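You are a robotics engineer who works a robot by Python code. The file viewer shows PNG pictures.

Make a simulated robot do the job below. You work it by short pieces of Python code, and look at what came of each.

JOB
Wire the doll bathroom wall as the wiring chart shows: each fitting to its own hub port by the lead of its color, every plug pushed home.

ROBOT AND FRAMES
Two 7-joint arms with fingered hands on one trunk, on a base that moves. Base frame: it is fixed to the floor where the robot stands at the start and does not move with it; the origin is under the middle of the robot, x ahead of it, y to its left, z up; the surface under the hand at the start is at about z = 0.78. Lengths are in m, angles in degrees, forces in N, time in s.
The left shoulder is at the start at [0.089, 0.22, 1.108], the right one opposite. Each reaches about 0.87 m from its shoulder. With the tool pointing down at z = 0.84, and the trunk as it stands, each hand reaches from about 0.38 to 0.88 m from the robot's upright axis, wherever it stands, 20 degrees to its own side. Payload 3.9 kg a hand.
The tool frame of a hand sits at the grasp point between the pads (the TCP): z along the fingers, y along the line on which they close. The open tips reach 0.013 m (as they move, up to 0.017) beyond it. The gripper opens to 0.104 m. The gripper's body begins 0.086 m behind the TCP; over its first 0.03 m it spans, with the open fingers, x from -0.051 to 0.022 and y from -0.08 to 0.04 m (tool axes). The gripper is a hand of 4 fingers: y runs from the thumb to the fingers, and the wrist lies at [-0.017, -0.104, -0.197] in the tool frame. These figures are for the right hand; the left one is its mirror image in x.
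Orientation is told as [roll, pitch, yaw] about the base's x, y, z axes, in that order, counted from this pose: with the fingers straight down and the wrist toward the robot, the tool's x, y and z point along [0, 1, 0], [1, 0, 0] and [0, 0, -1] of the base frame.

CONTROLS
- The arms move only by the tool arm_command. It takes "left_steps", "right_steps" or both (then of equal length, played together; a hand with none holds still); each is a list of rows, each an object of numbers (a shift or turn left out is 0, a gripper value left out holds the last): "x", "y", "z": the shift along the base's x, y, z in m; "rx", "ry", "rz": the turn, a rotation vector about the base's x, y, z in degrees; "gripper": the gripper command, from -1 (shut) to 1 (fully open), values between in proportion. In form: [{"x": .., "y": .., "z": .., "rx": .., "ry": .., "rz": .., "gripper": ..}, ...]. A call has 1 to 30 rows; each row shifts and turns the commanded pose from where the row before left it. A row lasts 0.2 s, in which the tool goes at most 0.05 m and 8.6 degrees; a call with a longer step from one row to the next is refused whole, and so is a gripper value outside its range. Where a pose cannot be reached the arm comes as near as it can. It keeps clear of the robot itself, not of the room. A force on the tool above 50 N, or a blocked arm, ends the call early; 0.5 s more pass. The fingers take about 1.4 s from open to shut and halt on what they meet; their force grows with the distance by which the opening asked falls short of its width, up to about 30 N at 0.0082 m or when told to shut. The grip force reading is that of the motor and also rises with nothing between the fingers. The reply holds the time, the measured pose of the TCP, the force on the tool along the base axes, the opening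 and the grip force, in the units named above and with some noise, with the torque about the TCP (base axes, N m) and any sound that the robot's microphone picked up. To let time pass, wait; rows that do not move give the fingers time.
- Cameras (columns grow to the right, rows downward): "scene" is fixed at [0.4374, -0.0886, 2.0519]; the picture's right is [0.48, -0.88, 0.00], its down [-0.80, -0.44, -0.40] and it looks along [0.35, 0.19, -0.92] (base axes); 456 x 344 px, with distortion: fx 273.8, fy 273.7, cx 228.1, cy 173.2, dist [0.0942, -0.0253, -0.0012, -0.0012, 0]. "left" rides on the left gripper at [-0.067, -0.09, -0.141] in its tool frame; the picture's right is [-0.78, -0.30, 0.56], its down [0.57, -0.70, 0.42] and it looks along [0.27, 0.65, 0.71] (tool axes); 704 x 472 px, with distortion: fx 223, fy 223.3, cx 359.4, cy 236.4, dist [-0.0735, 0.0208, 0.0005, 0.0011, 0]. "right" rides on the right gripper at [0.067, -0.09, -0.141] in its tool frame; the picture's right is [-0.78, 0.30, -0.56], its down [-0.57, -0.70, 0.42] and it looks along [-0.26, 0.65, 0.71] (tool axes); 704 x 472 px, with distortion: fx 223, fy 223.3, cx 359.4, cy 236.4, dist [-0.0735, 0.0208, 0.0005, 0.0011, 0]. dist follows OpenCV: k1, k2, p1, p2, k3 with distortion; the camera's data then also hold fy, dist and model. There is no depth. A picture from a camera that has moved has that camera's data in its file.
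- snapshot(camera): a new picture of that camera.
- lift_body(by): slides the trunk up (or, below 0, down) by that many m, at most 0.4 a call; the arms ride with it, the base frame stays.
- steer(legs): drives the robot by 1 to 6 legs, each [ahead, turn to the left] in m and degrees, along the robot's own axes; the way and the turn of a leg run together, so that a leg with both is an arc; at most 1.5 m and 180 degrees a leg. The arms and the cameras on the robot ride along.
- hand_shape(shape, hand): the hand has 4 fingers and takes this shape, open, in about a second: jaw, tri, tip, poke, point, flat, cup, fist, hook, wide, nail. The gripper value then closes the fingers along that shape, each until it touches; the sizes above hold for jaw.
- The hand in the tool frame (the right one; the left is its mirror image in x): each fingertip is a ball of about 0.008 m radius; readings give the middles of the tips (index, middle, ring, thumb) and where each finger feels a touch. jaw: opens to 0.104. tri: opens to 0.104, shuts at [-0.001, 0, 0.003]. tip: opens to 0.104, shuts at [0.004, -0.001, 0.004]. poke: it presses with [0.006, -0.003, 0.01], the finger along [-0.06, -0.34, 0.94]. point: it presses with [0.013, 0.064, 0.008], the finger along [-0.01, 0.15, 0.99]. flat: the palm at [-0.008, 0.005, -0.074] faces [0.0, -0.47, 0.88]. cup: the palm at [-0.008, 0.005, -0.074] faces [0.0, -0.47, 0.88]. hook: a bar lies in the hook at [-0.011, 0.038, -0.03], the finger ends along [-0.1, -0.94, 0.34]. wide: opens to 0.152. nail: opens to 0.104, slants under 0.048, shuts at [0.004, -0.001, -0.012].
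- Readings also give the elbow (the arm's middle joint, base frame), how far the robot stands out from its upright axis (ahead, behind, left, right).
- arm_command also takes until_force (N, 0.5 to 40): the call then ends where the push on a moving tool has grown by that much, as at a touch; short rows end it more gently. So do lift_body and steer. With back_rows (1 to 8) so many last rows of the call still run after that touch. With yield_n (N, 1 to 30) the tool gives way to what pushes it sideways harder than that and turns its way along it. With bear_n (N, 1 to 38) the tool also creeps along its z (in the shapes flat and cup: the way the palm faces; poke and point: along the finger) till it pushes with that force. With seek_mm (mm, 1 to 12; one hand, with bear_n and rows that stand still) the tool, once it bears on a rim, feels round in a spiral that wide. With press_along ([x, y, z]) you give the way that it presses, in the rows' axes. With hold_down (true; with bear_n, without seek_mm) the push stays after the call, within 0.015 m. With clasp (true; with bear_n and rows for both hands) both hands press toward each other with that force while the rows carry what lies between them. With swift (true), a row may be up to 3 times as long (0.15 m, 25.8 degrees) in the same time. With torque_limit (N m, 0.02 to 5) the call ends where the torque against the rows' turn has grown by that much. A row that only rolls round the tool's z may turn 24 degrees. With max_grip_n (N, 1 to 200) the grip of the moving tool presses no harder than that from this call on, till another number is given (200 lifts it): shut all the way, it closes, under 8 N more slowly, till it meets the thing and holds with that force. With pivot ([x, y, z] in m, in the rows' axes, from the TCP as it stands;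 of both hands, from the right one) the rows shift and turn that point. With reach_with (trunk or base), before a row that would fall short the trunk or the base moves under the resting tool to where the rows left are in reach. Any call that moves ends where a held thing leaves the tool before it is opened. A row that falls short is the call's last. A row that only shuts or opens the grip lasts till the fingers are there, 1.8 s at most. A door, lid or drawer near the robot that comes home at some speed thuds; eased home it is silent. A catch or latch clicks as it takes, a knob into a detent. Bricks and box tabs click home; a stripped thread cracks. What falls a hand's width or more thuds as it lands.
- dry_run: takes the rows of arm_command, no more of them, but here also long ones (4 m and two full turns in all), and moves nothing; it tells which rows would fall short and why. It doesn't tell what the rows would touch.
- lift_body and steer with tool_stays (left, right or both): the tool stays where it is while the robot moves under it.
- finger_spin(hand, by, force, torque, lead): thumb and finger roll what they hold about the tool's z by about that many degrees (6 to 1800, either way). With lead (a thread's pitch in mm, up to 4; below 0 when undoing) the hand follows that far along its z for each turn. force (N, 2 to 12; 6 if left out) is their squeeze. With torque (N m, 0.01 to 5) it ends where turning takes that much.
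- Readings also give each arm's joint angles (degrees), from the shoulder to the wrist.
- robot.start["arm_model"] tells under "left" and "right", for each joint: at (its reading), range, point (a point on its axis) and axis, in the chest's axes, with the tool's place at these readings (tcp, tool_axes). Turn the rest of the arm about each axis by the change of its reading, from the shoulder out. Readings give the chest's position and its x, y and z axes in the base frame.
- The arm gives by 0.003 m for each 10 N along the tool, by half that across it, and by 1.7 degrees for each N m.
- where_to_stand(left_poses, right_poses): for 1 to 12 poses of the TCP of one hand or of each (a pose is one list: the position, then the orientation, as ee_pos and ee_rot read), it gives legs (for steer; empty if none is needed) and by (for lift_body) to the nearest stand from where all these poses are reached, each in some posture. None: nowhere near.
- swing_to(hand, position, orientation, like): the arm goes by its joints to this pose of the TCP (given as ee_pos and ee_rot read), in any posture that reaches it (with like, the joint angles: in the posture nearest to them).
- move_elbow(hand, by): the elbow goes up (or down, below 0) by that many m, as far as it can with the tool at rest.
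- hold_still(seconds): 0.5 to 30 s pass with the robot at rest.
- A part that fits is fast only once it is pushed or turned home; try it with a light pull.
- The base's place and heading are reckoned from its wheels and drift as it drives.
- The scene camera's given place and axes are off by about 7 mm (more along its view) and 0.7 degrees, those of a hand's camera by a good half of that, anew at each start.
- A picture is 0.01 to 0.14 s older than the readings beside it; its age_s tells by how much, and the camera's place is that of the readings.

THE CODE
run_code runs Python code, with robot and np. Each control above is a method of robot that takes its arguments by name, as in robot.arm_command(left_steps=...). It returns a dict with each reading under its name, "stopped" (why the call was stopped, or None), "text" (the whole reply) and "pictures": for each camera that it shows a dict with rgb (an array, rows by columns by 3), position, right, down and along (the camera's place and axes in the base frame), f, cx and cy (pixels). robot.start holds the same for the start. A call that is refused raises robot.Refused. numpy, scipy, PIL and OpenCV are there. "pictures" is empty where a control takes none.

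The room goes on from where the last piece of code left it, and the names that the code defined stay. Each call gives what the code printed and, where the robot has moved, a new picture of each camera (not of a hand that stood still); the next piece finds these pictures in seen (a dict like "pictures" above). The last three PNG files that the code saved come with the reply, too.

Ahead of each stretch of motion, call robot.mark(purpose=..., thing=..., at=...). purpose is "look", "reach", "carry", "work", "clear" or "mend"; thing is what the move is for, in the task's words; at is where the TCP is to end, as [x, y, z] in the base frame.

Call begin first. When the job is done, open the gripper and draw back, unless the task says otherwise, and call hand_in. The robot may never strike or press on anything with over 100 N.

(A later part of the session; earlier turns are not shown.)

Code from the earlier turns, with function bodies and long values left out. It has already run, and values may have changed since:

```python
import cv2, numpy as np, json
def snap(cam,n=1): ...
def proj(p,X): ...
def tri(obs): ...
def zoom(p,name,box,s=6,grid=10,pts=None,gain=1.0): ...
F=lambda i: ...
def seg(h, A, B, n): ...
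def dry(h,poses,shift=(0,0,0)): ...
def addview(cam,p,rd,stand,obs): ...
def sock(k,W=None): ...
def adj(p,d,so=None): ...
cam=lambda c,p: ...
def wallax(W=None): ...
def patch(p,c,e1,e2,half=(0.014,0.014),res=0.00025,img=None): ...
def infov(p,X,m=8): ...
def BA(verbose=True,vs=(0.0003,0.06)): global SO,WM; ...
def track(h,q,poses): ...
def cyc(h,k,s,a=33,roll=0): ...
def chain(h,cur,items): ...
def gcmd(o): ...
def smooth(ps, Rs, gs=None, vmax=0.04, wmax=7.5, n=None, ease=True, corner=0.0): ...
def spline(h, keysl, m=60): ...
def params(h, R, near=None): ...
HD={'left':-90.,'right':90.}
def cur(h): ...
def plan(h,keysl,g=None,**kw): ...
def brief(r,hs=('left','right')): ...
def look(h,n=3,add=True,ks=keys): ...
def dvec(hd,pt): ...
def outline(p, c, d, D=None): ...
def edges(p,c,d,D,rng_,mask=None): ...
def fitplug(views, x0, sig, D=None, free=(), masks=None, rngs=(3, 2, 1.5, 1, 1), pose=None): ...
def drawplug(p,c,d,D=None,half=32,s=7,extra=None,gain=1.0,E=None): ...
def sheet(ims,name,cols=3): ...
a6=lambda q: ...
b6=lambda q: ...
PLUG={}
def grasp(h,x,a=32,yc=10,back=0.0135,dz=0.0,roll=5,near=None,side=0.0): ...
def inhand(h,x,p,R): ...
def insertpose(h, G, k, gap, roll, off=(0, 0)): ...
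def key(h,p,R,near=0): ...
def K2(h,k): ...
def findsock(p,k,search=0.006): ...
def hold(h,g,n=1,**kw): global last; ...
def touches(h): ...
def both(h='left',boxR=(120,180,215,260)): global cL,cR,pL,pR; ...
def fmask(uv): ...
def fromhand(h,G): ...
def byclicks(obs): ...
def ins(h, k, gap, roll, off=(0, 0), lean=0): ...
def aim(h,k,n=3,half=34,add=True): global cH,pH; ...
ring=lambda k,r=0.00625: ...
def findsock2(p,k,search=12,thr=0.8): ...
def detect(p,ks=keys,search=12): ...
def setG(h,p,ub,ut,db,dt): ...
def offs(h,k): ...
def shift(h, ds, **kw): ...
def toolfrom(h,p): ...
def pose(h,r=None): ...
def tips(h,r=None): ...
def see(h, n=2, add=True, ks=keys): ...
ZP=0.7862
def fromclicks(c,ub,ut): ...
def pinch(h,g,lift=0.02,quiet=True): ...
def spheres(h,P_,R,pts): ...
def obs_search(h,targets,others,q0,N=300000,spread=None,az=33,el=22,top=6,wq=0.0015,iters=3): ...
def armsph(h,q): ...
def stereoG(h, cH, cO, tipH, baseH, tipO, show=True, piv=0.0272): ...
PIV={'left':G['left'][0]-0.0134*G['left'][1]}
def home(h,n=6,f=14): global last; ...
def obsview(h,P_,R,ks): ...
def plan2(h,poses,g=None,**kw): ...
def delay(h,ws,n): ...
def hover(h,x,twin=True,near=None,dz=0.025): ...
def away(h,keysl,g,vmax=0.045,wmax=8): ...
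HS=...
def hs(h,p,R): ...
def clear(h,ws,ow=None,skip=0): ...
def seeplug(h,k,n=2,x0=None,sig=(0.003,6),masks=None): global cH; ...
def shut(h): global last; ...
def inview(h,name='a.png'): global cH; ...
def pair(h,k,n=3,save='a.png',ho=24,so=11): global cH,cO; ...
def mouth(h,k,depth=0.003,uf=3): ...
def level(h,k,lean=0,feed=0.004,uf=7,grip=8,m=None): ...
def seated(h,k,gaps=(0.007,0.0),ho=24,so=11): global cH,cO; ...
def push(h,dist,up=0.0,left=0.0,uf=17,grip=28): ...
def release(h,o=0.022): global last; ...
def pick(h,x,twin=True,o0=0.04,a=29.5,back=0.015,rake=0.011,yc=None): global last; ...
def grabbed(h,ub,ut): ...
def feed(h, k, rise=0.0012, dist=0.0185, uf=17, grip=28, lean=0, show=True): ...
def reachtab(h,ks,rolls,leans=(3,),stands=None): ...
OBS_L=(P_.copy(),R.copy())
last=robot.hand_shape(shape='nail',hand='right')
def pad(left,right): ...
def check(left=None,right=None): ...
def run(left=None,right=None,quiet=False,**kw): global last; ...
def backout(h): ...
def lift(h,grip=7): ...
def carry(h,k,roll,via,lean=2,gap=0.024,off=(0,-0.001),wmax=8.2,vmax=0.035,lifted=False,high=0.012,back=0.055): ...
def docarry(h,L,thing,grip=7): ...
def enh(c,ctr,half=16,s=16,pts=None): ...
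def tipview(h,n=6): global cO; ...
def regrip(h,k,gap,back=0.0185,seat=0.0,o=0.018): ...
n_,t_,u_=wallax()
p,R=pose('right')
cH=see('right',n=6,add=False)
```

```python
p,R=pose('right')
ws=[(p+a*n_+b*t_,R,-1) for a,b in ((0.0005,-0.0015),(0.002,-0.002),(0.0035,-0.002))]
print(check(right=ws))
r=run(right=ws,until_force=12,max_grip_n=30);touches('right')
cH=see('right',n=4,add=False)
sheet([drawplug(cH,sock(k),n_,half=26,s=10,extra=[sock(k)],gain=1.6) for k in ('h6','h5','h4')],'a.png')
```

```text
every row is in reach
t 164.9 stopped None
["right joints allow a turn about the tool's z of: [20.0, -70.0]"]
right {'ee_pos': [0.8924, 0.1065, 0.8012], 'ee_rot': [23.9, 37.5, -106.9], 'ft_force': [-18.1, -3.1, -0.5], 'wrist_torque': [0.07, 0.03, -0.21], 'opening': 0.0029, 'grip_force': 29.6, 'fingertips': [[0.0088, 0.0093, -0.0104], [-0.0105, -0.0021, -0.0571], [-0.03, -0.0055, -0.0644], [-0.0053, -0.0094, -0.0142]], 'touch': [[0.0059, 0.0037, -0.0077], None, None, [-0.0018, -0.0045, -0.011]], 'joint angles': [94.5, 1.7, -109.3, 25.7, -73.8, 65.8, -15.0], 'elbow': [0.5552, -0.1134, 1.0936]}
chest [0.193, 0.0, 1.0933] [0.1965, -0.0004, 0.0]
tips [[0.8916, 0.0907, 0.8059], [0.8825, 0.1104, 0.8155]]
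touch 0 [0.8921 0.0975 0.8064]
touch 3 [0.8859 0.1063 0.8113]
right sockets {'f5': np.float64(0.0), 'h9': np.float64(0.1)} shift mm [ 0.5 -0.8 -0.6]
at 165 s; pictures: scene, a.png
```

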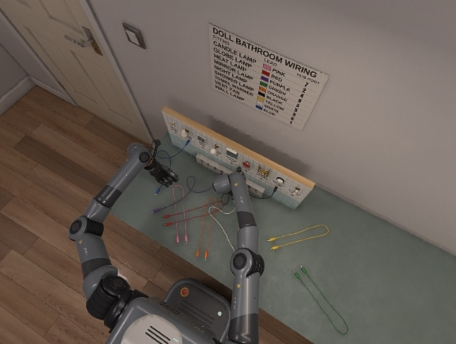

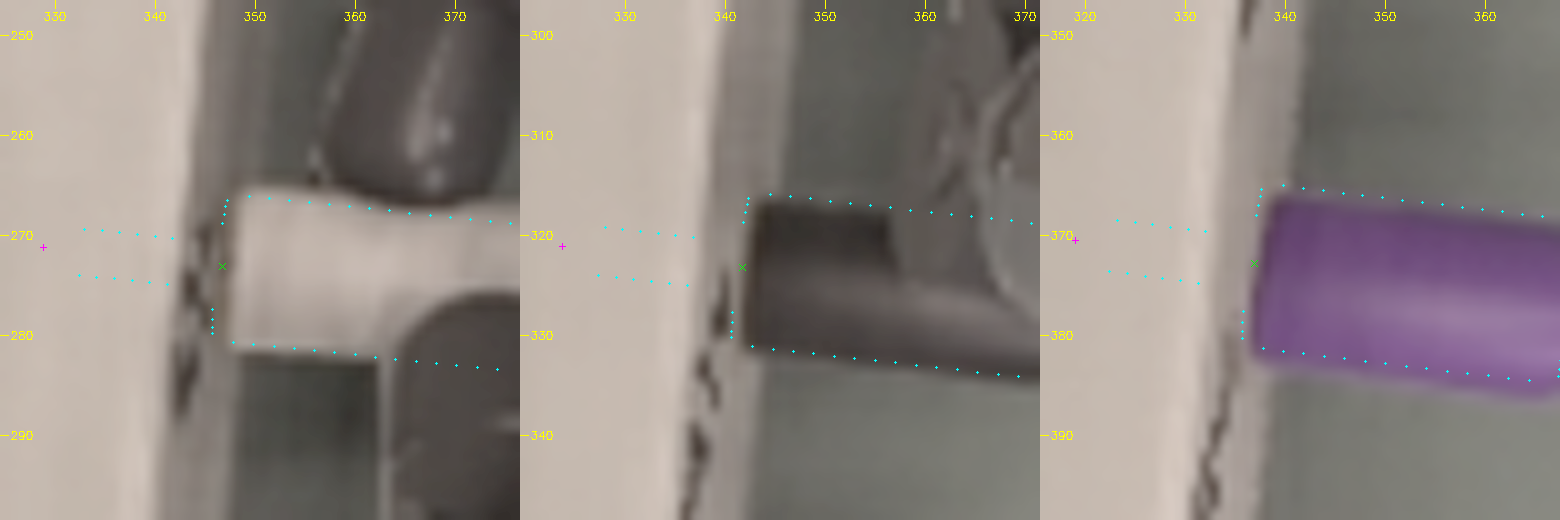

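```python
robot.mark(purpose='clear',thing='white plug in hub port 6',at=[float(v) for v in pose('right')[0]])
release('right')
cS=cam('scene',snap('scene',6))
zoom(cS,'a.png',(140,120,350,340),5,gain=1.4)
cH=see('right',n=4,add=False)
sheet([drawplug(cH,sock(k),n_,half=26,s=10,extra=[sock(k)],gain=1.6) for k in ('h6','h5','h4')],'b.png')
print(HD, {k:np.round(v,3).tolist() for k,v in PLUG.items()})
```

```text
None 0.023 [-0.2, 0.3, -0.3] None []
right sockets {'f5': np.float64(0.0), 'h3': np.float64(0.1), 'h8': np.float64(0.4), 'h9': np.float64(0.3)} shift mm [ 0.4 -0.4  0.3]
{'left': np.float64(30.92641692766151), 'right': np.float64(-17.209519912521245)} {'yellow1': [0.731, -0.167, 0.788, 134.185, -0.47], 'yellow2': [0.704, -0.193, 0.788, 133.983, 0.139], 'black1': [0.885, -0.134, 0.785, -75.19, -0.088], 'black2': [0.849, -0.143, 0.786, -87.864, 1.72], 'blue1': [0.662, 0.444, 0.786, -157.695, -0.002], 'blue2': [0.676, 0.409, 0.786, -157.227, -0.001], 'pur1': [0.617, 0.398, 0.786, 142.778, -0.003], 'pur2': [0.593, 0.368, 0.786, 139.883, 0.002], 'red1': [0.595, 0.311, 0.786, 131.981, 0.0], 'red2': [0.567, 0.284, 0.787, 133.034, 0.003], 'pink1': [0.527, 0.192, 0.788, -143.437, 0.001], 'pink2': [0.549, 0.162, 0.788, -144.608, -0.001], 'or1': [0.514, 0.085, 0.787, -160.591, -0.01], 'or2': [0.529, 0.05, 0.787, -158.733, -0.011], 'wh1': [0.582, -0.098, 0.787, -122.074, -0.002], 'wh2': [0.616, -0.118, 0.786, -122.001, -0.002]}
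at 166 s; pictures: scene, right, a.png, b.png
```

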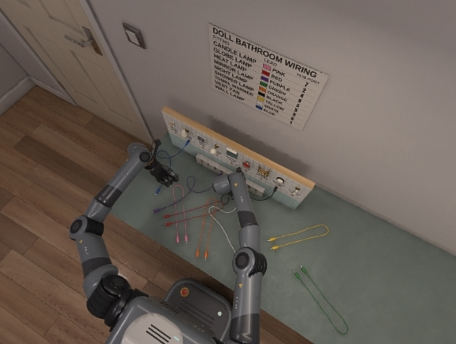

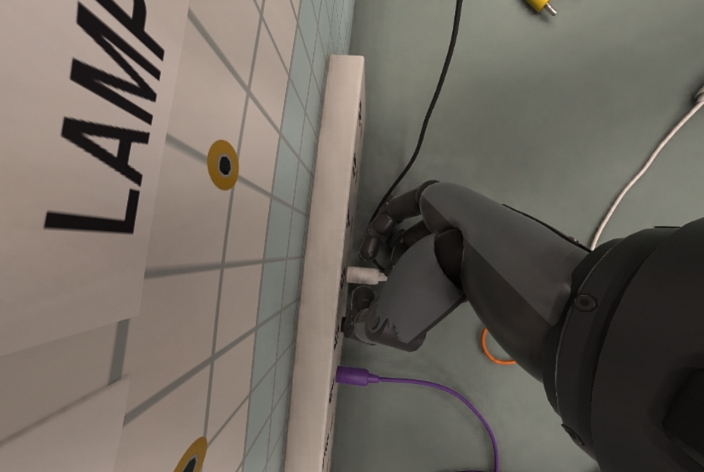

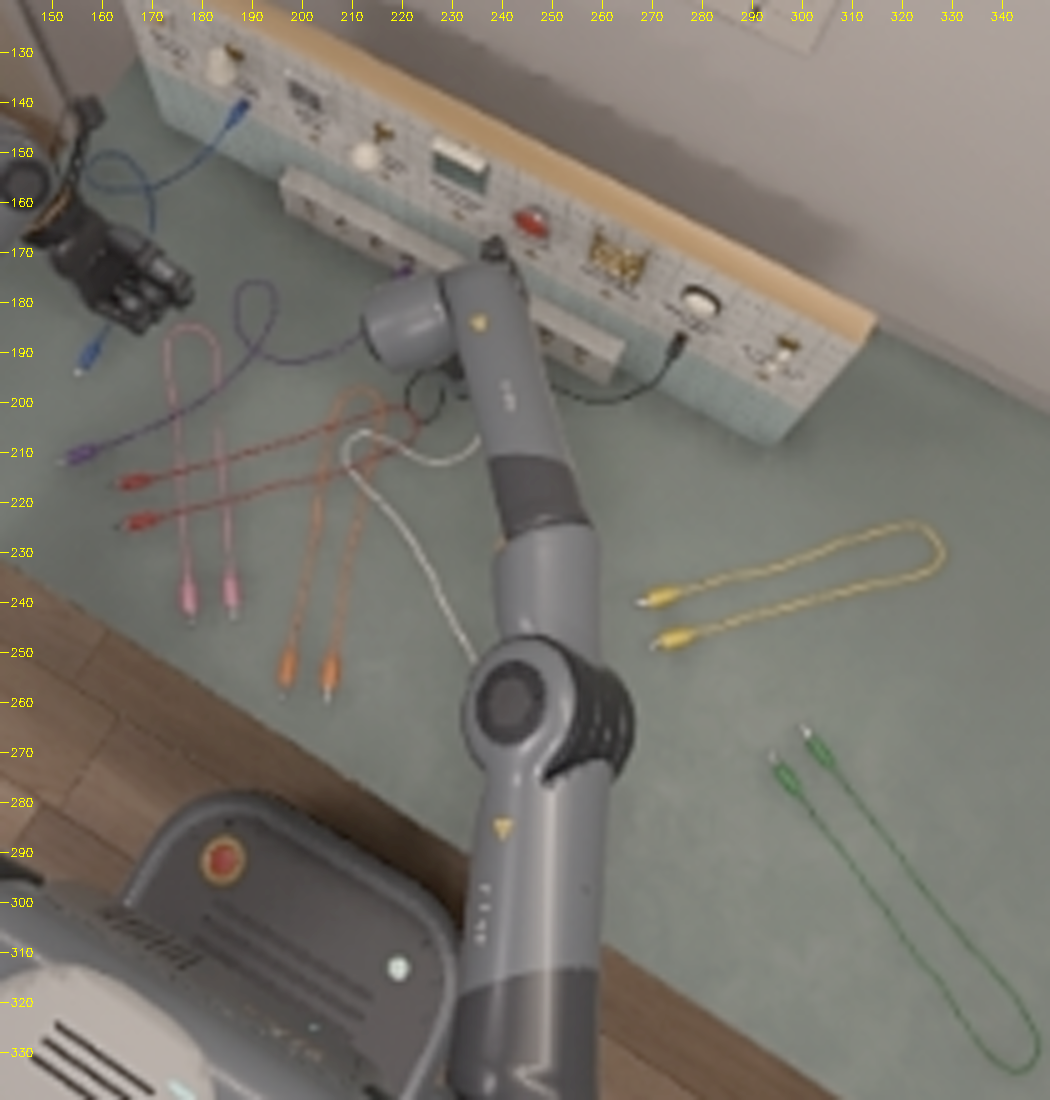

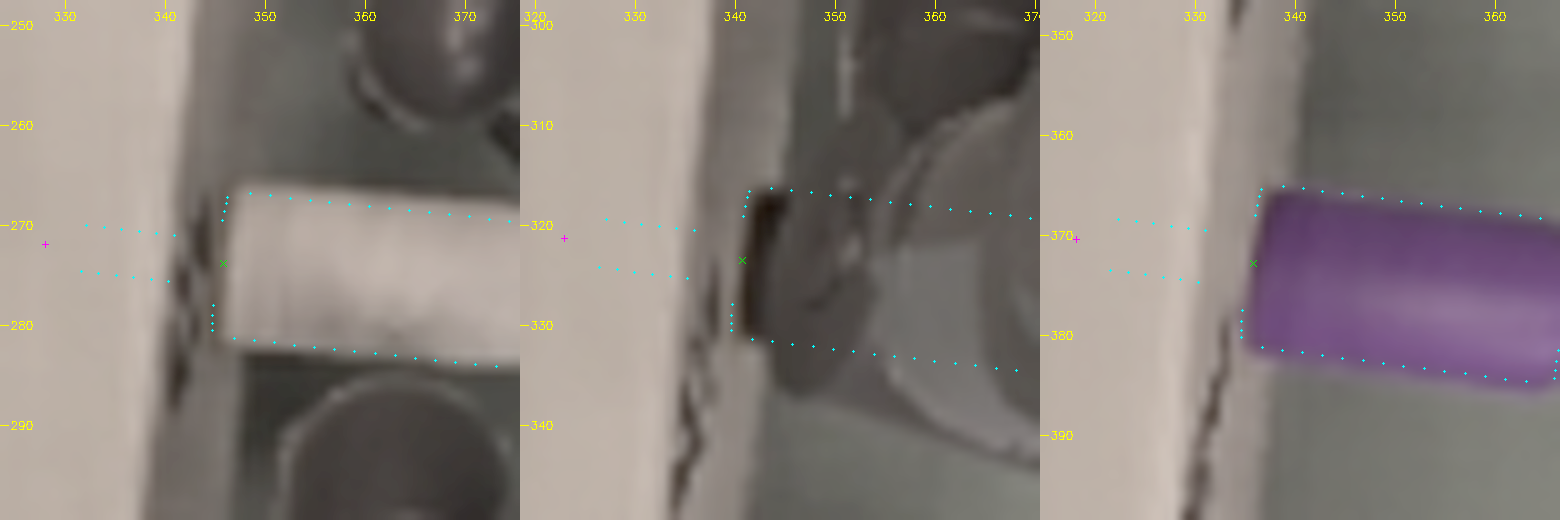

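```python
h='right';hv=hover(h,PLUG['pink2'],near=-150);print(hv,cur(h))
def leave(h,keysl,g,vmax=0.045,wmax=8,k0=1.0):
    k=cur(h);b=backout(h)
    ws=plan(h,[(b[0],)+k[1:],(b[1],)+k[1:]]+keysl,vmax=vmax,wmax=wmax)
    return [(p,R,None if i<3 else gcmd(g)) for i,(p,R,_) in enumerate(ws)]
k=cur(h);print(backout(h))
L=away(h,[(np.array([0.76,0.10,0.90]),-50,29,22),(np.array([0.63,0.14,0.88]),-120,29,8),hv],0.04)
print(len(L),check(right=L));clear(h,L,skip=0)
for w in L[:6]:print(w[0].round(3))
```

```text
(array([0.56492372, 0.16222894, 0.80215566]), np.float64(-149.6083557693083), 29.5, 3) (array([0.89153865, 0.10504729, 0.80339154]), np.float64(-16.449467344231152), np.float64(24.53676692767935), np.float64(37.82206821713262))
[array([0.86133339, 0.09989528, 0.8136433 ]), array([0.83082845, 0.08643255, 0.83756408])]
20 right hand would fall short: row 9, 10, 11, 12, 13, 14, 15, 16, 17, 18, 19, 20 (row 9: the arm would meet the robot's body; short by 0.016 m and 8.0 degrees; another posture of the arm reaches the last pose; with reach_with the robot looks for a place from which the rows are in reach)
right clearance wall/lamps/table/other [0.016 0.017 0.021 0.108] at rows [ 0  0  0 12]
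[0.877 0.097 0.817]
[0.847 0.09  0.842]
[0.825 0.091 0.857]
[0.806 0.094 0.87 ]
[0.787 0.097 0.88 ]
[0.77  0.1   0.886]
at 166 s; pictures: scene
```

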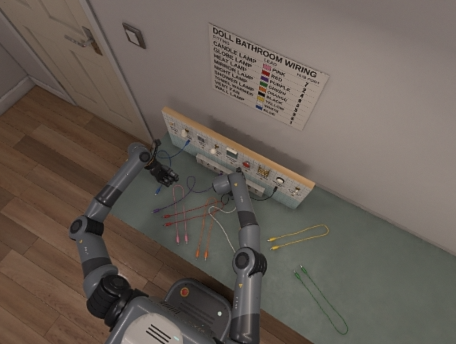

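```python
for y1,y2 in ((0.05,0.08),(0.03,0.05),(0.0,0.03)):
    L=away(h,[(np.array([0.76,y1,0.90]),-50,29,22),(np.array([0.63,y2,0.88]),-120,29,8),hv],0.04)
    print(len(L),check(right=L));clear(h,L,skip=0)
print(OBS_L,last['left_elbow'],last['left_ee_pos'])
```

```text
20 every row is in reach
right clearance wall/lamps/table/other [0.016 0.017 0.021 0.135] at rows [ 0  0  0 19]
20 every row is in reach
right clearance wall/lamps/table/other [0.016 0.017 0.021 0.135] at rows [ 0  0  0 19]
20 every row is in reach
right clearance wall/lamps/table/other [0.016 0.017 0.021 0.135] at rows [ 0  0  0 19]
(array([0.75685999, 0.32104436, 0.86974683]), array([[-0.99032323, -0.13495444,  0.0323605 ],
       [-0.06246782,  0.22525667, -0.97229481],
       [ 0.12392608, -0.96490763, -0.23150723]])) [0.3968, 0.4685, 1.0003] [0.7577, 0.3211, 0.8699]
at 166 s; pictures: scene
```

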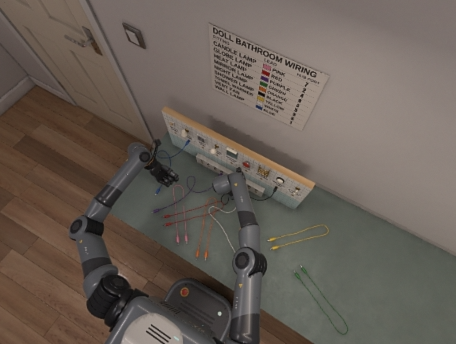

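```python
L=away(h,[(np.array([0.76,0.045,0.90]),-50,29,22),(np.array([0.63,0.075,0.88]),-120,29,8),hv],0.04)
robot.mark(purpose='reach',thing='pink lead plug',at=[float(v) for v in hv[0]])
r=run(right=L)
x=seeplug(h,'pink2')
```

```text
t 170.6 stopped None
["right joints allow a turn about the tool's z of: [50.0, -30.0]"]
right {'ee_pos': [0.5645, 0.1607, 0.8029], 'ee_rot': [29.6, 3.2, 119.9], 'ft_force': [-1.0, 0.6, 0.1], 'wrist_torque': [-0.03, -0.02, 0.0], 'opening': 0.0398, 'grip_force': 0.1, 'fingertips': [[0.0099, 0.0269, -0.0109], [-0.0098, -0.0043, -0.0459], [-0.0303, -0.0075, -0.0536], [0.001, -0.0294, -0.0133]], 'joint angles': [86.9, 10.2, -100.8, 57.8, -33.4, 73.2, 115.7], 'elbow': [0.5708, -0.1605, 1.0744]}
chest [0.195, 0.0004, 1.0955] [0.1965, -0.0004, 0.0]
pink2 [ 5.493000e-01  1.611000e-01  7.862000e-01 -1.437194e+02 -3.800000e-03] [1.000e-04 1.000e-04 5.601e-01] moved mm [ 0.6 -0.7]
at 171 s; pictures: scene, right, a.png
```

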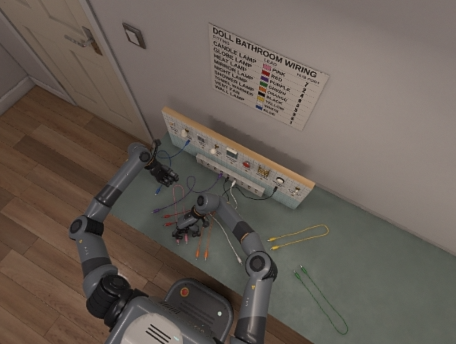

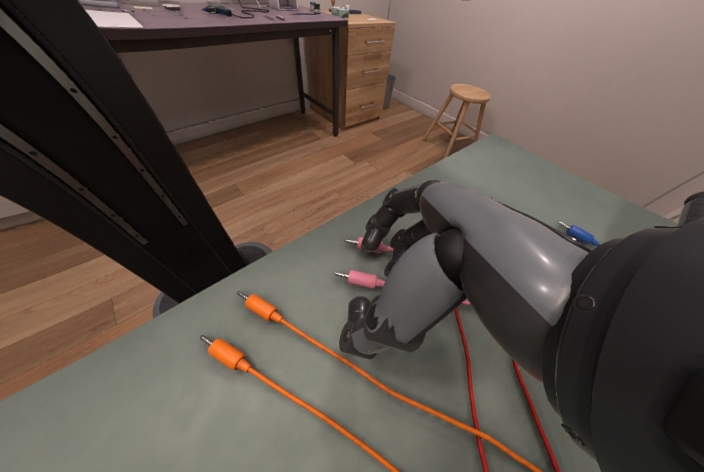

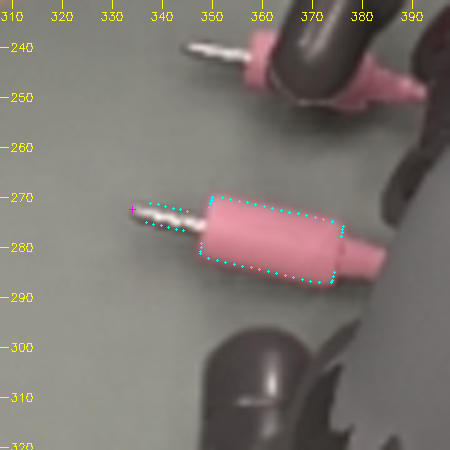

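```python
for k in ('or1','or2'):
    x0=np.array(PLUG[k],float);x0[2]=ZP;x0[4]=0
    xx,D,sd,E=fitplug([cH],x0,[0.003,0.003,0.0001,6,0.1],rngs=(4,3,2,1.5,1,1));print(k,xx.round(4),((xx-x0)[:2]*1e3).round(1));PLUG[k]=xx
if pick(h,x): shut(h)
inview(h)
```

```text
or1 [ 5.145000e-01  8.430000e-02  7.862000e-01 -1.599264e+02 -8.000000e-03] [ 1.  -1.1]
or2 [ 5.29900e-01  4.84000e-02  7.86200e-01 -1.57893e+02 -1.06000e-02] [ 1.2 -1.4]
None 0.0193
tips [[0.5554, 0.1764, 0.7891], [0.5793, 0.1519, 0.7884]]
touch 3 [0.582  0.152  0.7793]
tips [[0.5553, 0.1768, 0.7896], [0.5794, 0.151, 0.7877]]
touch 3 [0.5795 0.1535 0.7793]
t 175.9 stopped None
["right joints allow a turn about the tool's z of: [50.0, -30.0]"]
right {'ee_pos': [0.5661, 0.1624, 0.7757], 'ee_rot': [29.5, 2.8, 119.4], 'ft_force': [-0.2, -1.2, 2.2], 'wrist_torque': [-0.02, -0.06, -0.04], 'opening': 0.0066, 'grip_force': 5.1, 'fingertips': [[0.0079, 0.0078, -0.0125], [-0.0107, -0.0024, -0.0479], [-0.0296, -0.0067, -0.0561], [0.001, -0.016, -0.0128]], 'touch': [[0.0051, 0.0031, -0.009], None, None, [0.0007, -0.009, -0.0076]], 'joint angles': [84.1, 8.2, -102.0, 54.4, -33.6, 72.5, 113.4], 'elbow': [0.5637, -0.1566, 1.0566]}
chest [0.1948, 0.0002, 1.0954] [0.1965, -0.0004, 0.0]
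tips [[0.5613, 0.1695, 0.7901], [0.5784, 0.1516, 0.7881]]
touch 0 [0.5643 0.1655 0.7859]
touch 3 [0.5731 0.1564 0.7831]
at 176 s; pictures: scene, right, a.png
```

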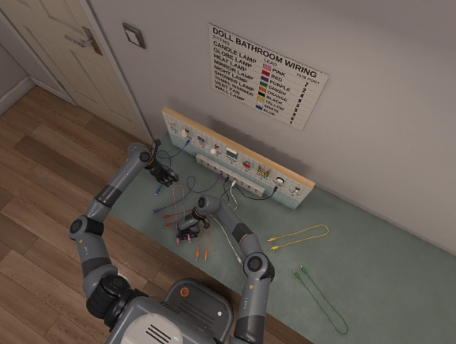

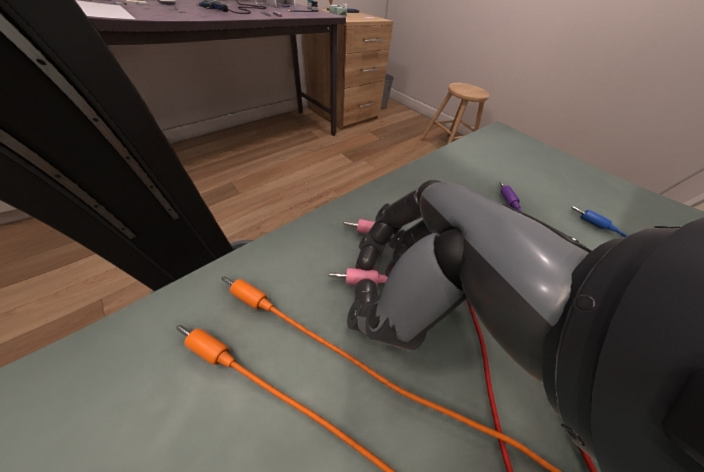

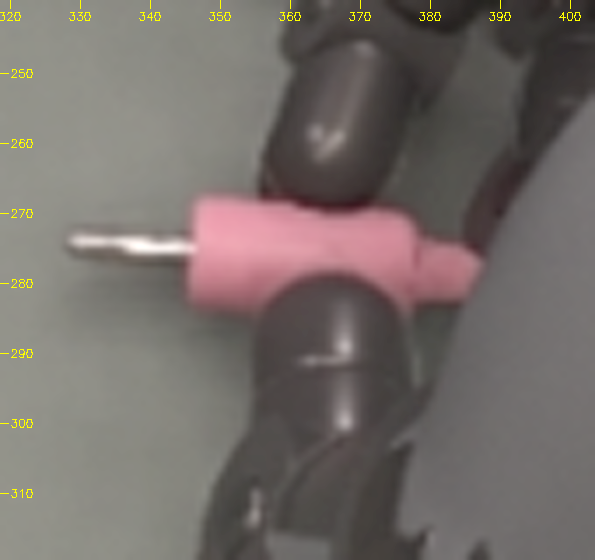

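```python
grabbed(h,(346,275.7),(328,274.0))
L=carry(h,'h7',30,[(np.array([0.63,0.08,0.875]),-115,29,8),(np.array([0.75,0.035,0.885]),-50,29,22)],lean=4,off=(0,0),high=0.03)
cO=see('left',n=4,add=False)
zoom(cO,'a.png',(420,180,680,400),4,gain=1.5,pts=proj(cO,[sock('h7'),sock('h7')-0.024*n_,sock('h7')-0.05*n_,sock('h8'),sock('h9')]))
cS=cam('scene',snap('scene',6))
zoom(cS,'b.png',(190,150,300,240),9,gain=1.4)
```

```text
a_eff 30.1 skew 14.3 [ 0.015  -0.0082 -0.0037]
22 every row is in reach
right clearance wall/lamps/table/other [0.024 0.025 0.008 0.141] at rows [21 21 21  3]
right clearance wall/lamps/table/other [-0.002 -0.001  0.008  0.174] at rows [0 0 0 0]
lens at home [0.89  0.065 0.979]
left sockets {'f3': np.float64(0.1), 'f4': np.float64(0.1), 'f5': np.float64(0.0), 'f6': np.float64(0.2), 'h1': np.float64(0.1), 'h2': np.float64(0.1), 'h3': np.float64(0.1), 'h7': np.float64(0.2), 'h8': np.float64(0.3)} shift mm [1.1 0.7 0.4]
at 176 s; pictures: scene, a.png, b.png
```

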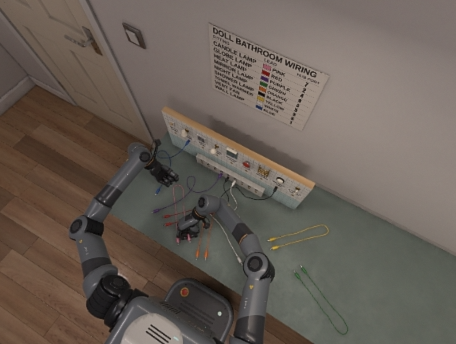

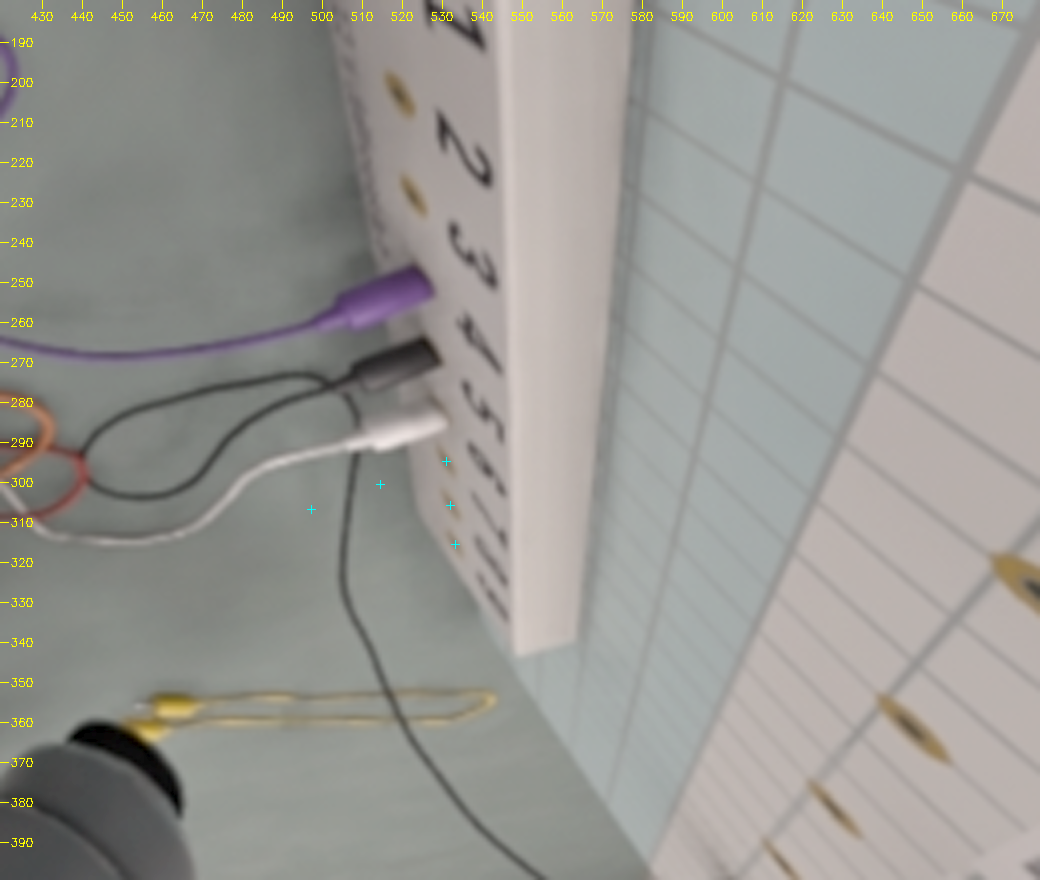

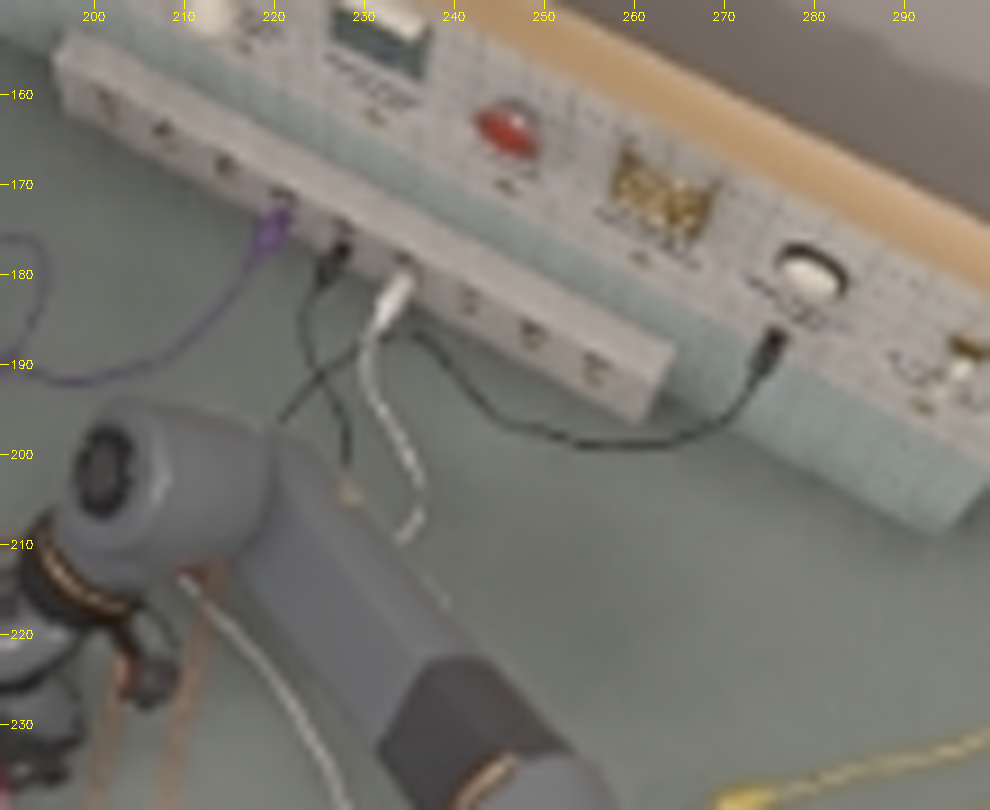

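```python
for roll in (26,30,34):
  for lean in (2,4,6,8):
    ph,Rh=ins(h,'h7',-0.002,roll,lean=lean);print(roll,lean,end=' ');clear(h,[(ph,Rh)])
ph,Rh=ins(h,'h7',-0.002,30,lean=4);C=hs(h,ph,Rh);v=C-sock('h7')
for c,r_ in zip(v,HS[:,3]): print(np.round([c@n_*1e3,c@t_*1e3,c@u_*1e3,r_*1e3]))
# black cord by epipolar matching
A=np.array([(509,290),(506,305),(505,322),(512,340),(520,360),(535,380),(555,398)],float)
B=np.array([(235,186),(238,188),(242,193),(245,196),(250,197.5),(255,199),(260,199),(265,198.5),(270,196),(272,193)],float)
Bi=np.c_[np.interp(np.linspace(0,9,100),range(10),B[:,0]),np.interp(np.linspace(0,9,100),range(10),B[:,1])]
for a in A:
    res=[tri([(cO,a),(cS,b)]) for b in Bi];i=np.argmin([np.sum(np.abs(e)) for _,e in res]);X=res[i][0]-sock('h7');print(a,np.round([X@n_*1e3,X@t_*1e3,X@u_*1e3]),res[i][1])
```

```text
26 2 right clearance wall/lamps/table/other [-0.002 -0.007  0.013  0.163] at rows [0 0 0 0]
26 4 right clearance wall/lamps/table/other [-0.002 -0.001  0.012  0.16 ] at rows [0 0 0 0]
26 6 right clearance wall/lamps/table/other [-0.001  0.006  0.009  0.158] at rows [0 0 0 0]
26 8 right clearance wall/lamps/table/other [-0.     0.012  0.007  0.155] at rows [0 0 0 0]
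30 2 right clearance wall/lamps/table/other [-0.002 -0.007  0.01   0.176] at rows [0 0 0 0]
30 4 right clearance wall/lamps/table/other [-0.002 -0.001  0.008  0.173] at rows [0 0 0 0]
30 6 right clearance wall/lamps/table/other [-0.001  0.006  0.007  0.171] at rows [0 0 0 0]
30 8 right clearance wall/lamps/table/other [-0.     0.012  0.005  0.169] at rows [0 0 0 0]
34 2 right clearance wall/lamps/table/other [-0.002 -0.007  0.007  0.189] at rows [0 0 0 0]
34 4 right clearance wall/lamps/table/other [-0.001 -0.001  0.005  0.187] at rows [0 0 0 0]
34 6 right clearance wall/lamps/table/other [-0.001  0.006  0.004  0.184] at rows [0 0 0 0]
34 8 right clearance wall/lamps/table/other [0.    0.012 0.003 0.182] at rows [0 0 0 0]
[-14. -23. -11.   9.]
[-18. -44. -15.   9.]
[-33. -60.  -2.  11.]
[-49. -55.  36.  13.]
[-12.  15.   7.   9.]
[-10.  31.  22.  12.]
[-25.  31.  53.  15.]
[-45. -13.  65.  16.]
[-60. -18. -12.  10.]
[-74. -17.  63.  37.]
[-83.   8. 106.  42.]
[-108.   32.  185.   60.]
[-13.   5. 184.  18.]
[509. 290.] [ -9. -84. -61.] [array([-0.1,  0. ]), array([ 0., -0.])]
[506. 305.] [-30. -69. -29.] [array([-0.1,  0. ]), array([ 0., -0.])]
[505. 322.] [-51.   3.  26.] [array([ 0., -0.]), array([-0.,  0.])]
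[512. 340.] [-56.  11.  54.] [array([0.2, 0. ]), array([-0.,  0.])]
[520. 360.] [-53. -84.  55.] [array([-0., -0.]), array([ 0., -0.])]
[535. 380.] [ -47. -108.   81.] [array([-0.2, -0. ]), array([ 0. , -0.1])]
[555. 398.] [ -33. -126.  105.] [array([0.1, 0. ]), array([-0.,  0.])]
at 176 s; pictures: none, as the robot has not moved
```

```python
L=carry(h,'h7',28,[(np.array([0.63,0.08,0.875]),-115,29,8),(np.array([0.75,0.035,0.885]),-50,29,22)],lean=4,off=(0,0),high=0.03)
r=docarry(h,L,'pink lead plug to hub port 7')
pair(h,'h7');tipview(h)
```

```text
22 every row is in reach
right clearance wall/lamps/table/other [0.024 0.025 0.01  0.14 ] at rows [21 21 21  3]
right clearance wall/lamps/table/other [-0.002 -0.001  0.01   0.167] at rows [0 0 0 0]
lens at home [0.89  0.071 0.979]
t 180.8 stopped None
["right joints allow a turn about the tool's z of: [330.0, -80.0]"]
right {'ee_pos': [0.8653, 0.0663, 0.7994], 'ee_rot': [26.6, 28.0, -106.4], 'ft_force': [0.0, 0.3, -0.5], 'wrist_torque': [0.03, -0.01, 0.0], 'opening': 0.004, 'grip_force': 3.0, 'fingertips': [[0.008, 0.0071, -0.0115], [-0.0113, -0.0023, -0.0565], [-0.0298, -0.0059, -0.0639], [-0.0005, -0.0144, -0.0129]], 'touch': [[0.0038, 0.0016, -0.0066], None, None, [0.0034, -0.0096, -0.0075]], 'joint angles': [98.0, 7.5, -110.8, 40.4, -81.0, 71.2, -6.3], 'elbow': [0.5648, -0.1336, 1.1212]}
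chest [0.195, 0.0003, 1.0955] [0.1965, -0.0004, 0.0]
right sockets {'f5': np.float64(0.1), 'h7': np.float64(0.2), 'h8': np.float64(0.1), 'h9': np.float64(0.2)} shift mm [ 0.9 -1.  -0.9]
left sockets {'f3': np.float64(0.1), 'f4': np.float64(0.1), 'f5': np.float64(0.1), 'f6': np.float64(0.1), 'h1': np.float64(0.2), 'h2': np.float64(0.1), 'h3': np.float64(0.2), 'h7': np.float64(0.2)} shift mm [1.  0.6 0.4]
tip minus socket (in, left, up) mm [-10.6  -0.1   0.1] heading-wall -0.1 pitch 3.6
predicted own base/tip [[346.0, 275.7], [327.7, 274.0]] other tip [[523.7 297.8]]
left sockets {'f3': np.float64(0.1), 'f4': np.float64(0.1), 'f5': np.float64(0.1), 'f6': np.float64(0.0), 'h1': np.float64(0.2), 'h2': np.float64(0.1), 'h3': np.float64(0.2), 'h7': np.float64(0.1)} shift mm [1.  0.6 0.4]
at 181 s; pictures: scene, right, a.png, b.png
```

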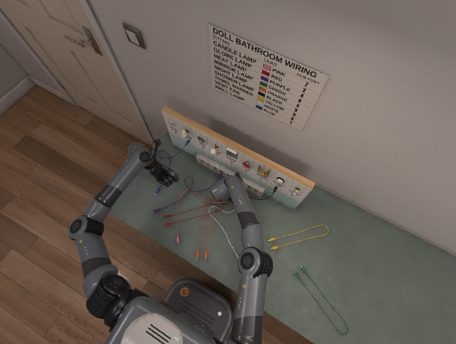

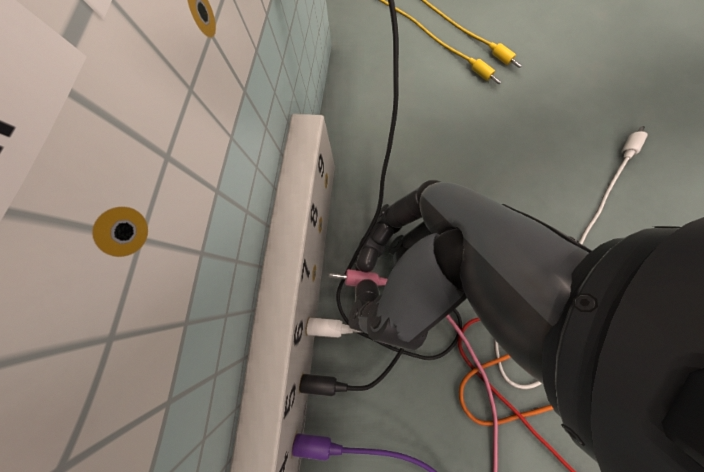

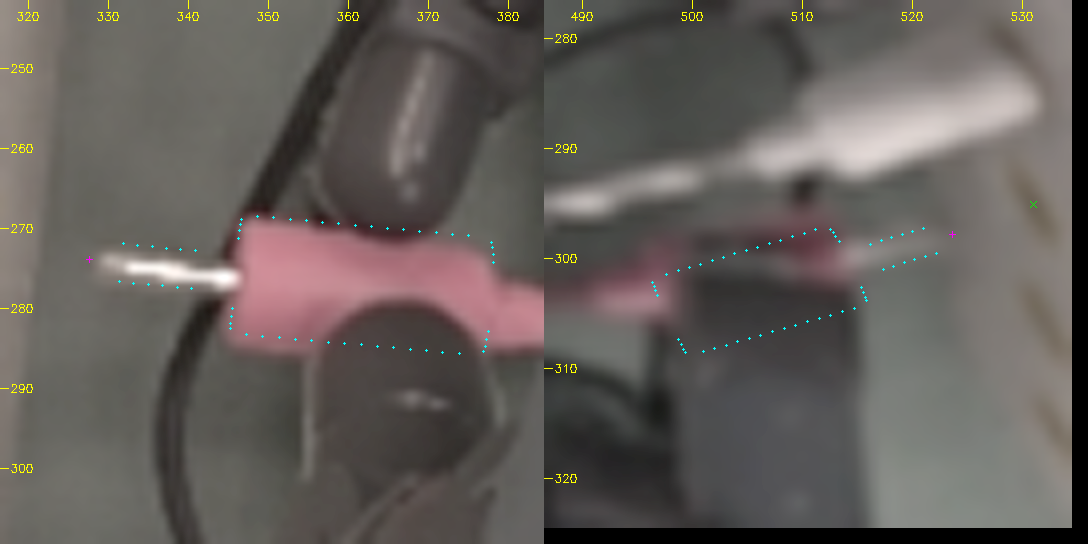

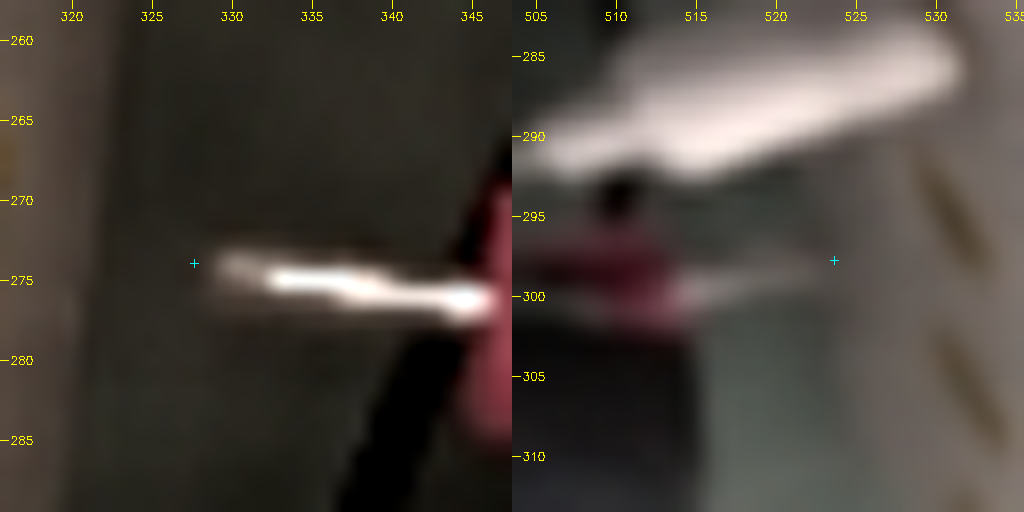

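```python
stereoG(h,cH,cO,(328.2,274.7),(346,276.5),(523.2,297.7),show=False)
offs(h,'h7')
robot.mark(purpose='work',thing='pink plug into hub port 7',at=[float(v) for v in pose(h)[0]+0.024*n_])
r=mouth(h,'h7')
pair(h,'h7')
```

```text
resid [array([ 0.1, -0. ]), array([ 0.1, -0. ])] pinch to tip 0.0283 a_eff 27.4 skew 15.4
tip minus socket (in, left, up) mm [-11.    0.4  -0.1] heading-wall -0.4 pitch 6.4
tip minus socket (in, left, up) mm [-11.    0.4  -0.1] heading-wall -0.4 pitch 6.4
t 182.3 stopped None
["right joints allow a turn about the tool's z of: [340.0, -80.0]"]
right {'ee_pos': [0.8798, 0.0654, 0.799], 'ee_rot': [26.7, 28.2, -106.4], 'ft_force': [-2.0, 0.3, -1.2], 'wrist_torque': [-0.01, -0.05, 0.03], 'opening': 0.0038, 'grip_force': 5.0, 'fingertips': [[0.008, 0.0071, -0.0115], [-0.0107, -0.002, -0.0532], [-0.03, -0.0065, -0.0607], [-0.0005, -0.0144, -0.0129]], 'touch': [[0.0043, 0.002, -0.0068], None, None, [0.0025, -0.0096, -0.0075]], 'joint angles': [96.5, 5.1, -110.5, 34.0, -80.6, 71.6, -10.0], 'elbow': [0.5615, -0.1255, 1.1139]}
chest [0.1948, 0.0004, 1.0954] [0.1965, -0.0004, 0.0]
right sockets {'f5': np.float64(0.1), 'h7': np.float64(0.1), 'h8': np.float64(0.1), 'h9': np.float64(0.3)} shift mm [ 0.1 -1.3 -0.6]
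left sockets {'f3': np.float64(0.1), 'f4': np.float64(0.1), 'f5': np.float64(0.2), 'f6': np.float64(0.1), 'h1': np.float64(0.2), 'h2': np.float64(0.1), 'h3': np.float64(0.2)} shift mm [1.  0.8 0.4]
tip minus socket (in, left, up) mm [ 2.2  1.  -0.1] heading-wall -0.4 pitch 6.6
predicted own base/tip [[346.5, 276.6], [328.2, 274.7]] other tip [[532.5 293.9]]
at 182 s; pictures: scene, right, a.png
```

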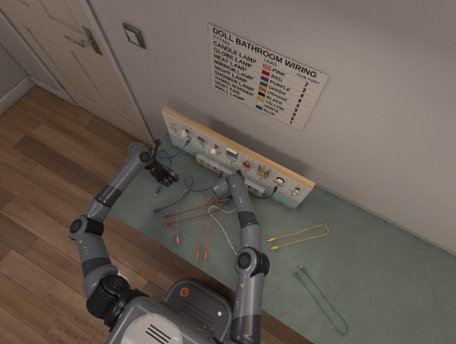

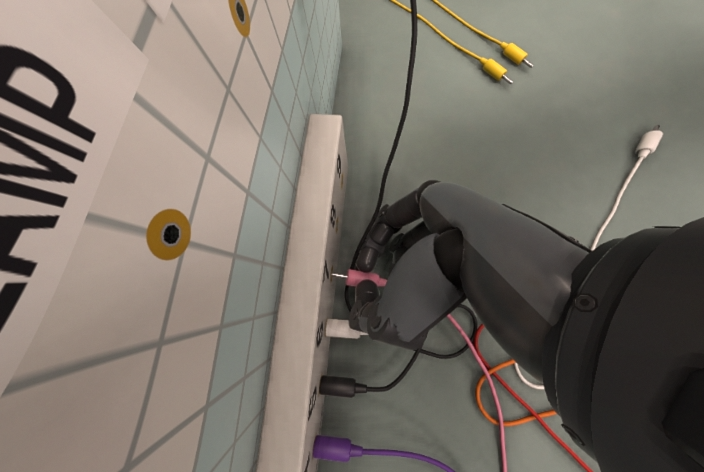

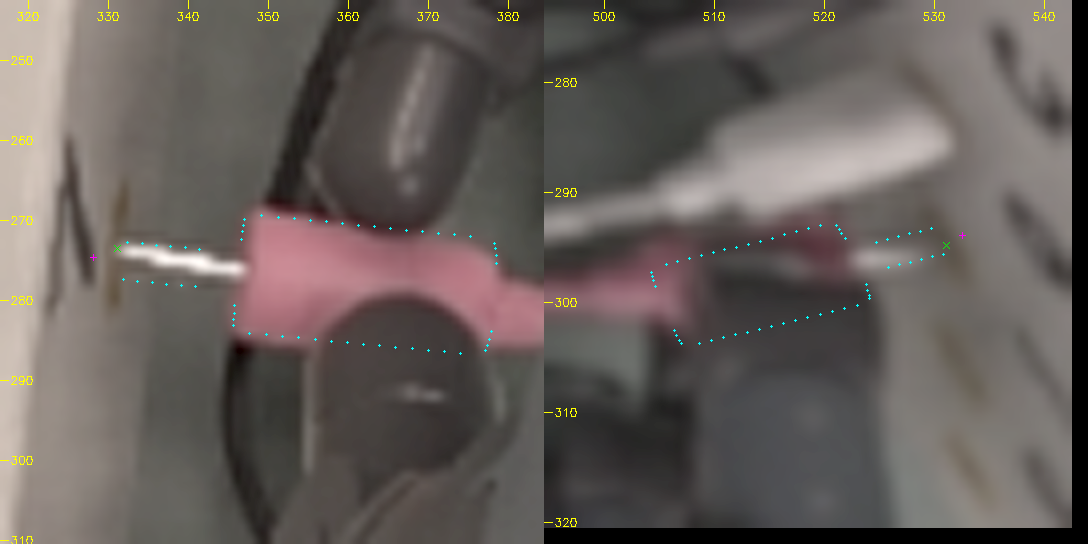

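```python
r=feed(h,'h7',rise=0.0012,lean=2,dist=0.0205,uf=19,grip=30)
```

```text
angle 6.6 off [0.  0.9 4.4]
t 184.6 stopped None
["right joints allow a turn about the tool's z of: [20.0, -80.0]"]
right {'ee_pos': [0.8942, 0.0644, 0.8025], 'ee_rot': [28.7, 28.7, -106.8], 'ft_force': [-16.0, -3.3, 0.1], 'wrist_torque': [0.03, -0.04, -0.14], 'opening': 0.0006, 'grip_force': 30.0, 'fingertips': [[0.0074, 0.0073, -0.0103], [-0.0108, -0.002, -0.0567], [-0.0292, -0.0051, -0.0642], [-0.0048, -0.0109, -0.0156]], 'touch': [[0.0048, 0.003, -0.0052], None, None, [-0.0014, -0.0058, -0.0078]], 'joint angles': [95.1, 1.8, -110.6, 26.4, -80.7, 71.8, -12.3], 'elbow': [0.5576, -0.1127, 1.1021]}
chest [0.1926, 0.0003, 1.0969] [0.1964, -0.0004, 0.0]
tips [[0.8921, 0.052, 0.81], [0.8842, 0.0717, 0.8177]]
touch 0 [0.8941 0.0582 0.8071]
touch 3 [0.8901 0.0679 0.8107]
right sockets {'f5': np.float64(0.1), 'f6': np.float64(0.1), 'h9': np.float64(0.2)} shift mm [ 1.  -0.4  0.5]
left sockets {'f3': np.float64(0.1), 'f4': np.float64(0.2), 'f5': np.float64(0.1), 'f6': np.float64(0.0), 'h1': np.float64(0.3), 'h2': np.float64(0.1), 'h3': np.float64(0.1)} shift mm [0.3 0.5 0.8]
pinch minus socket [-10.4  -1.6   1.4]
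at 185 s; pictures: scene, right, a.png
```

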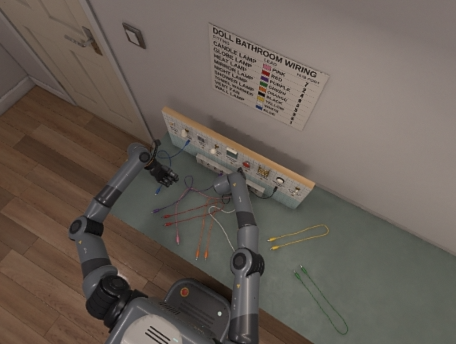

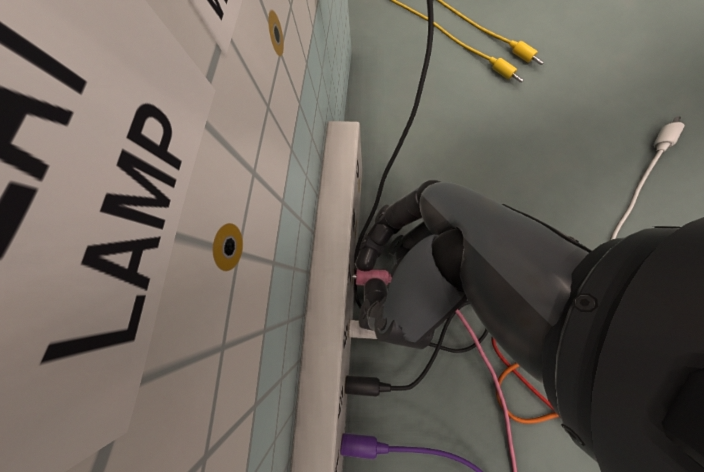

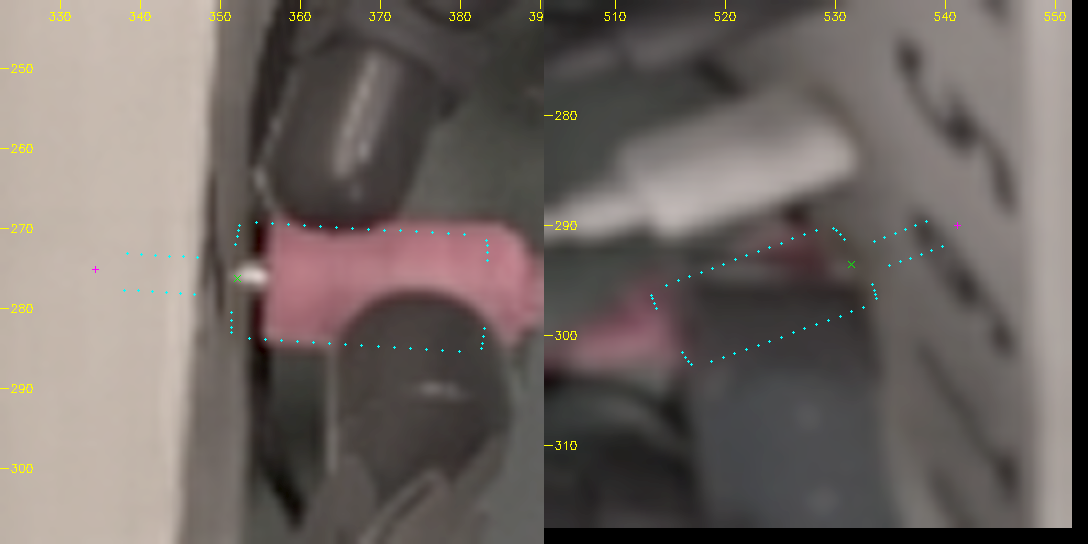

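```python
regrip(h,'h7',0.0032,back=0.0295)
seated(h,'h7',(0.0032,))
```

```text
None 0.0191 [-0.2, 0.6, 0.4] [None, [-0.0137, 0.0039, -0.0219], None, None] []
right sockets {'f5': np.float64(0.0), 'f6': np.float64(0.1), 'h9': np.float64(0.4)} shift mm [ 0.3 -1.2 -0.6]
pinch minus socket [-13.5  -0.7   1.2]
t 188.7 stopped None
["right joints allow a turn about the tool's z of: [320.0, -80.0]"]
right {'ee_pos': [0.8729, 0.0644, 0.801], 'ee_rot': [28.4, 28.7, -106.9], 'ft_force': [-2.5, -4.2, -0.8], 'mean force': [-0.18, -1.32, -0.01], 'wrist_torque': [0.0, 0.09, -0.21], 'opening': 0.0, 'grip_force': 30.3, 'fingertips': [[0.0084, 0.0063, -0.0111], [-0.011, -0.004, -0.0517], [-0.0303, -0.007, -0.06], [-0.0024, -0.0085, -0.0152]], 'touch': [[0.0112, 0.0009, -0.0039], None, None, [0.0011, -0.0045, -0.0094]], 'joint angles': [98.0, 6.8, -111.0, 39.1, -81.8, 70.9, -4.9], 'elbow': [0.5631, -0.1326, 1.1214]}
chest [0.195, -0.0003, 1.0968] [0.1965, -0.0004, 0.0]
tips [[0.8714, 0.0522, 0.81], [0.8644, 0.0686, 0.8158]]
touch 0 [0.8791 0.0573 0.8082]
touch 3 [0.8695 0.0652 0.8109]
right sockets {'f5': np.float64(0.1), 'f6': np.float64(0.0), 'h7': np.float64(0.1), 'h8': np.float64(0.1), 'h9': np.float64(0.2)} shift mm [ 0.2 -0.9 -0.7]
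left sockets {'f3': np.float64(0.1), 'f4': np.float64(0.1), 'f5': np.float64(0.1), 'f6': np.float64(0.0), 'h1': np.float64(0.1), 'h2': np.float64(0.2), 'h3': np.float64(0.2)} shift mm [ 0.6  0.1 -0.4]
pinch minus socket [-33.1  -2.9  -1.1]
at 189 s; pictures: scene, right, a.png
```

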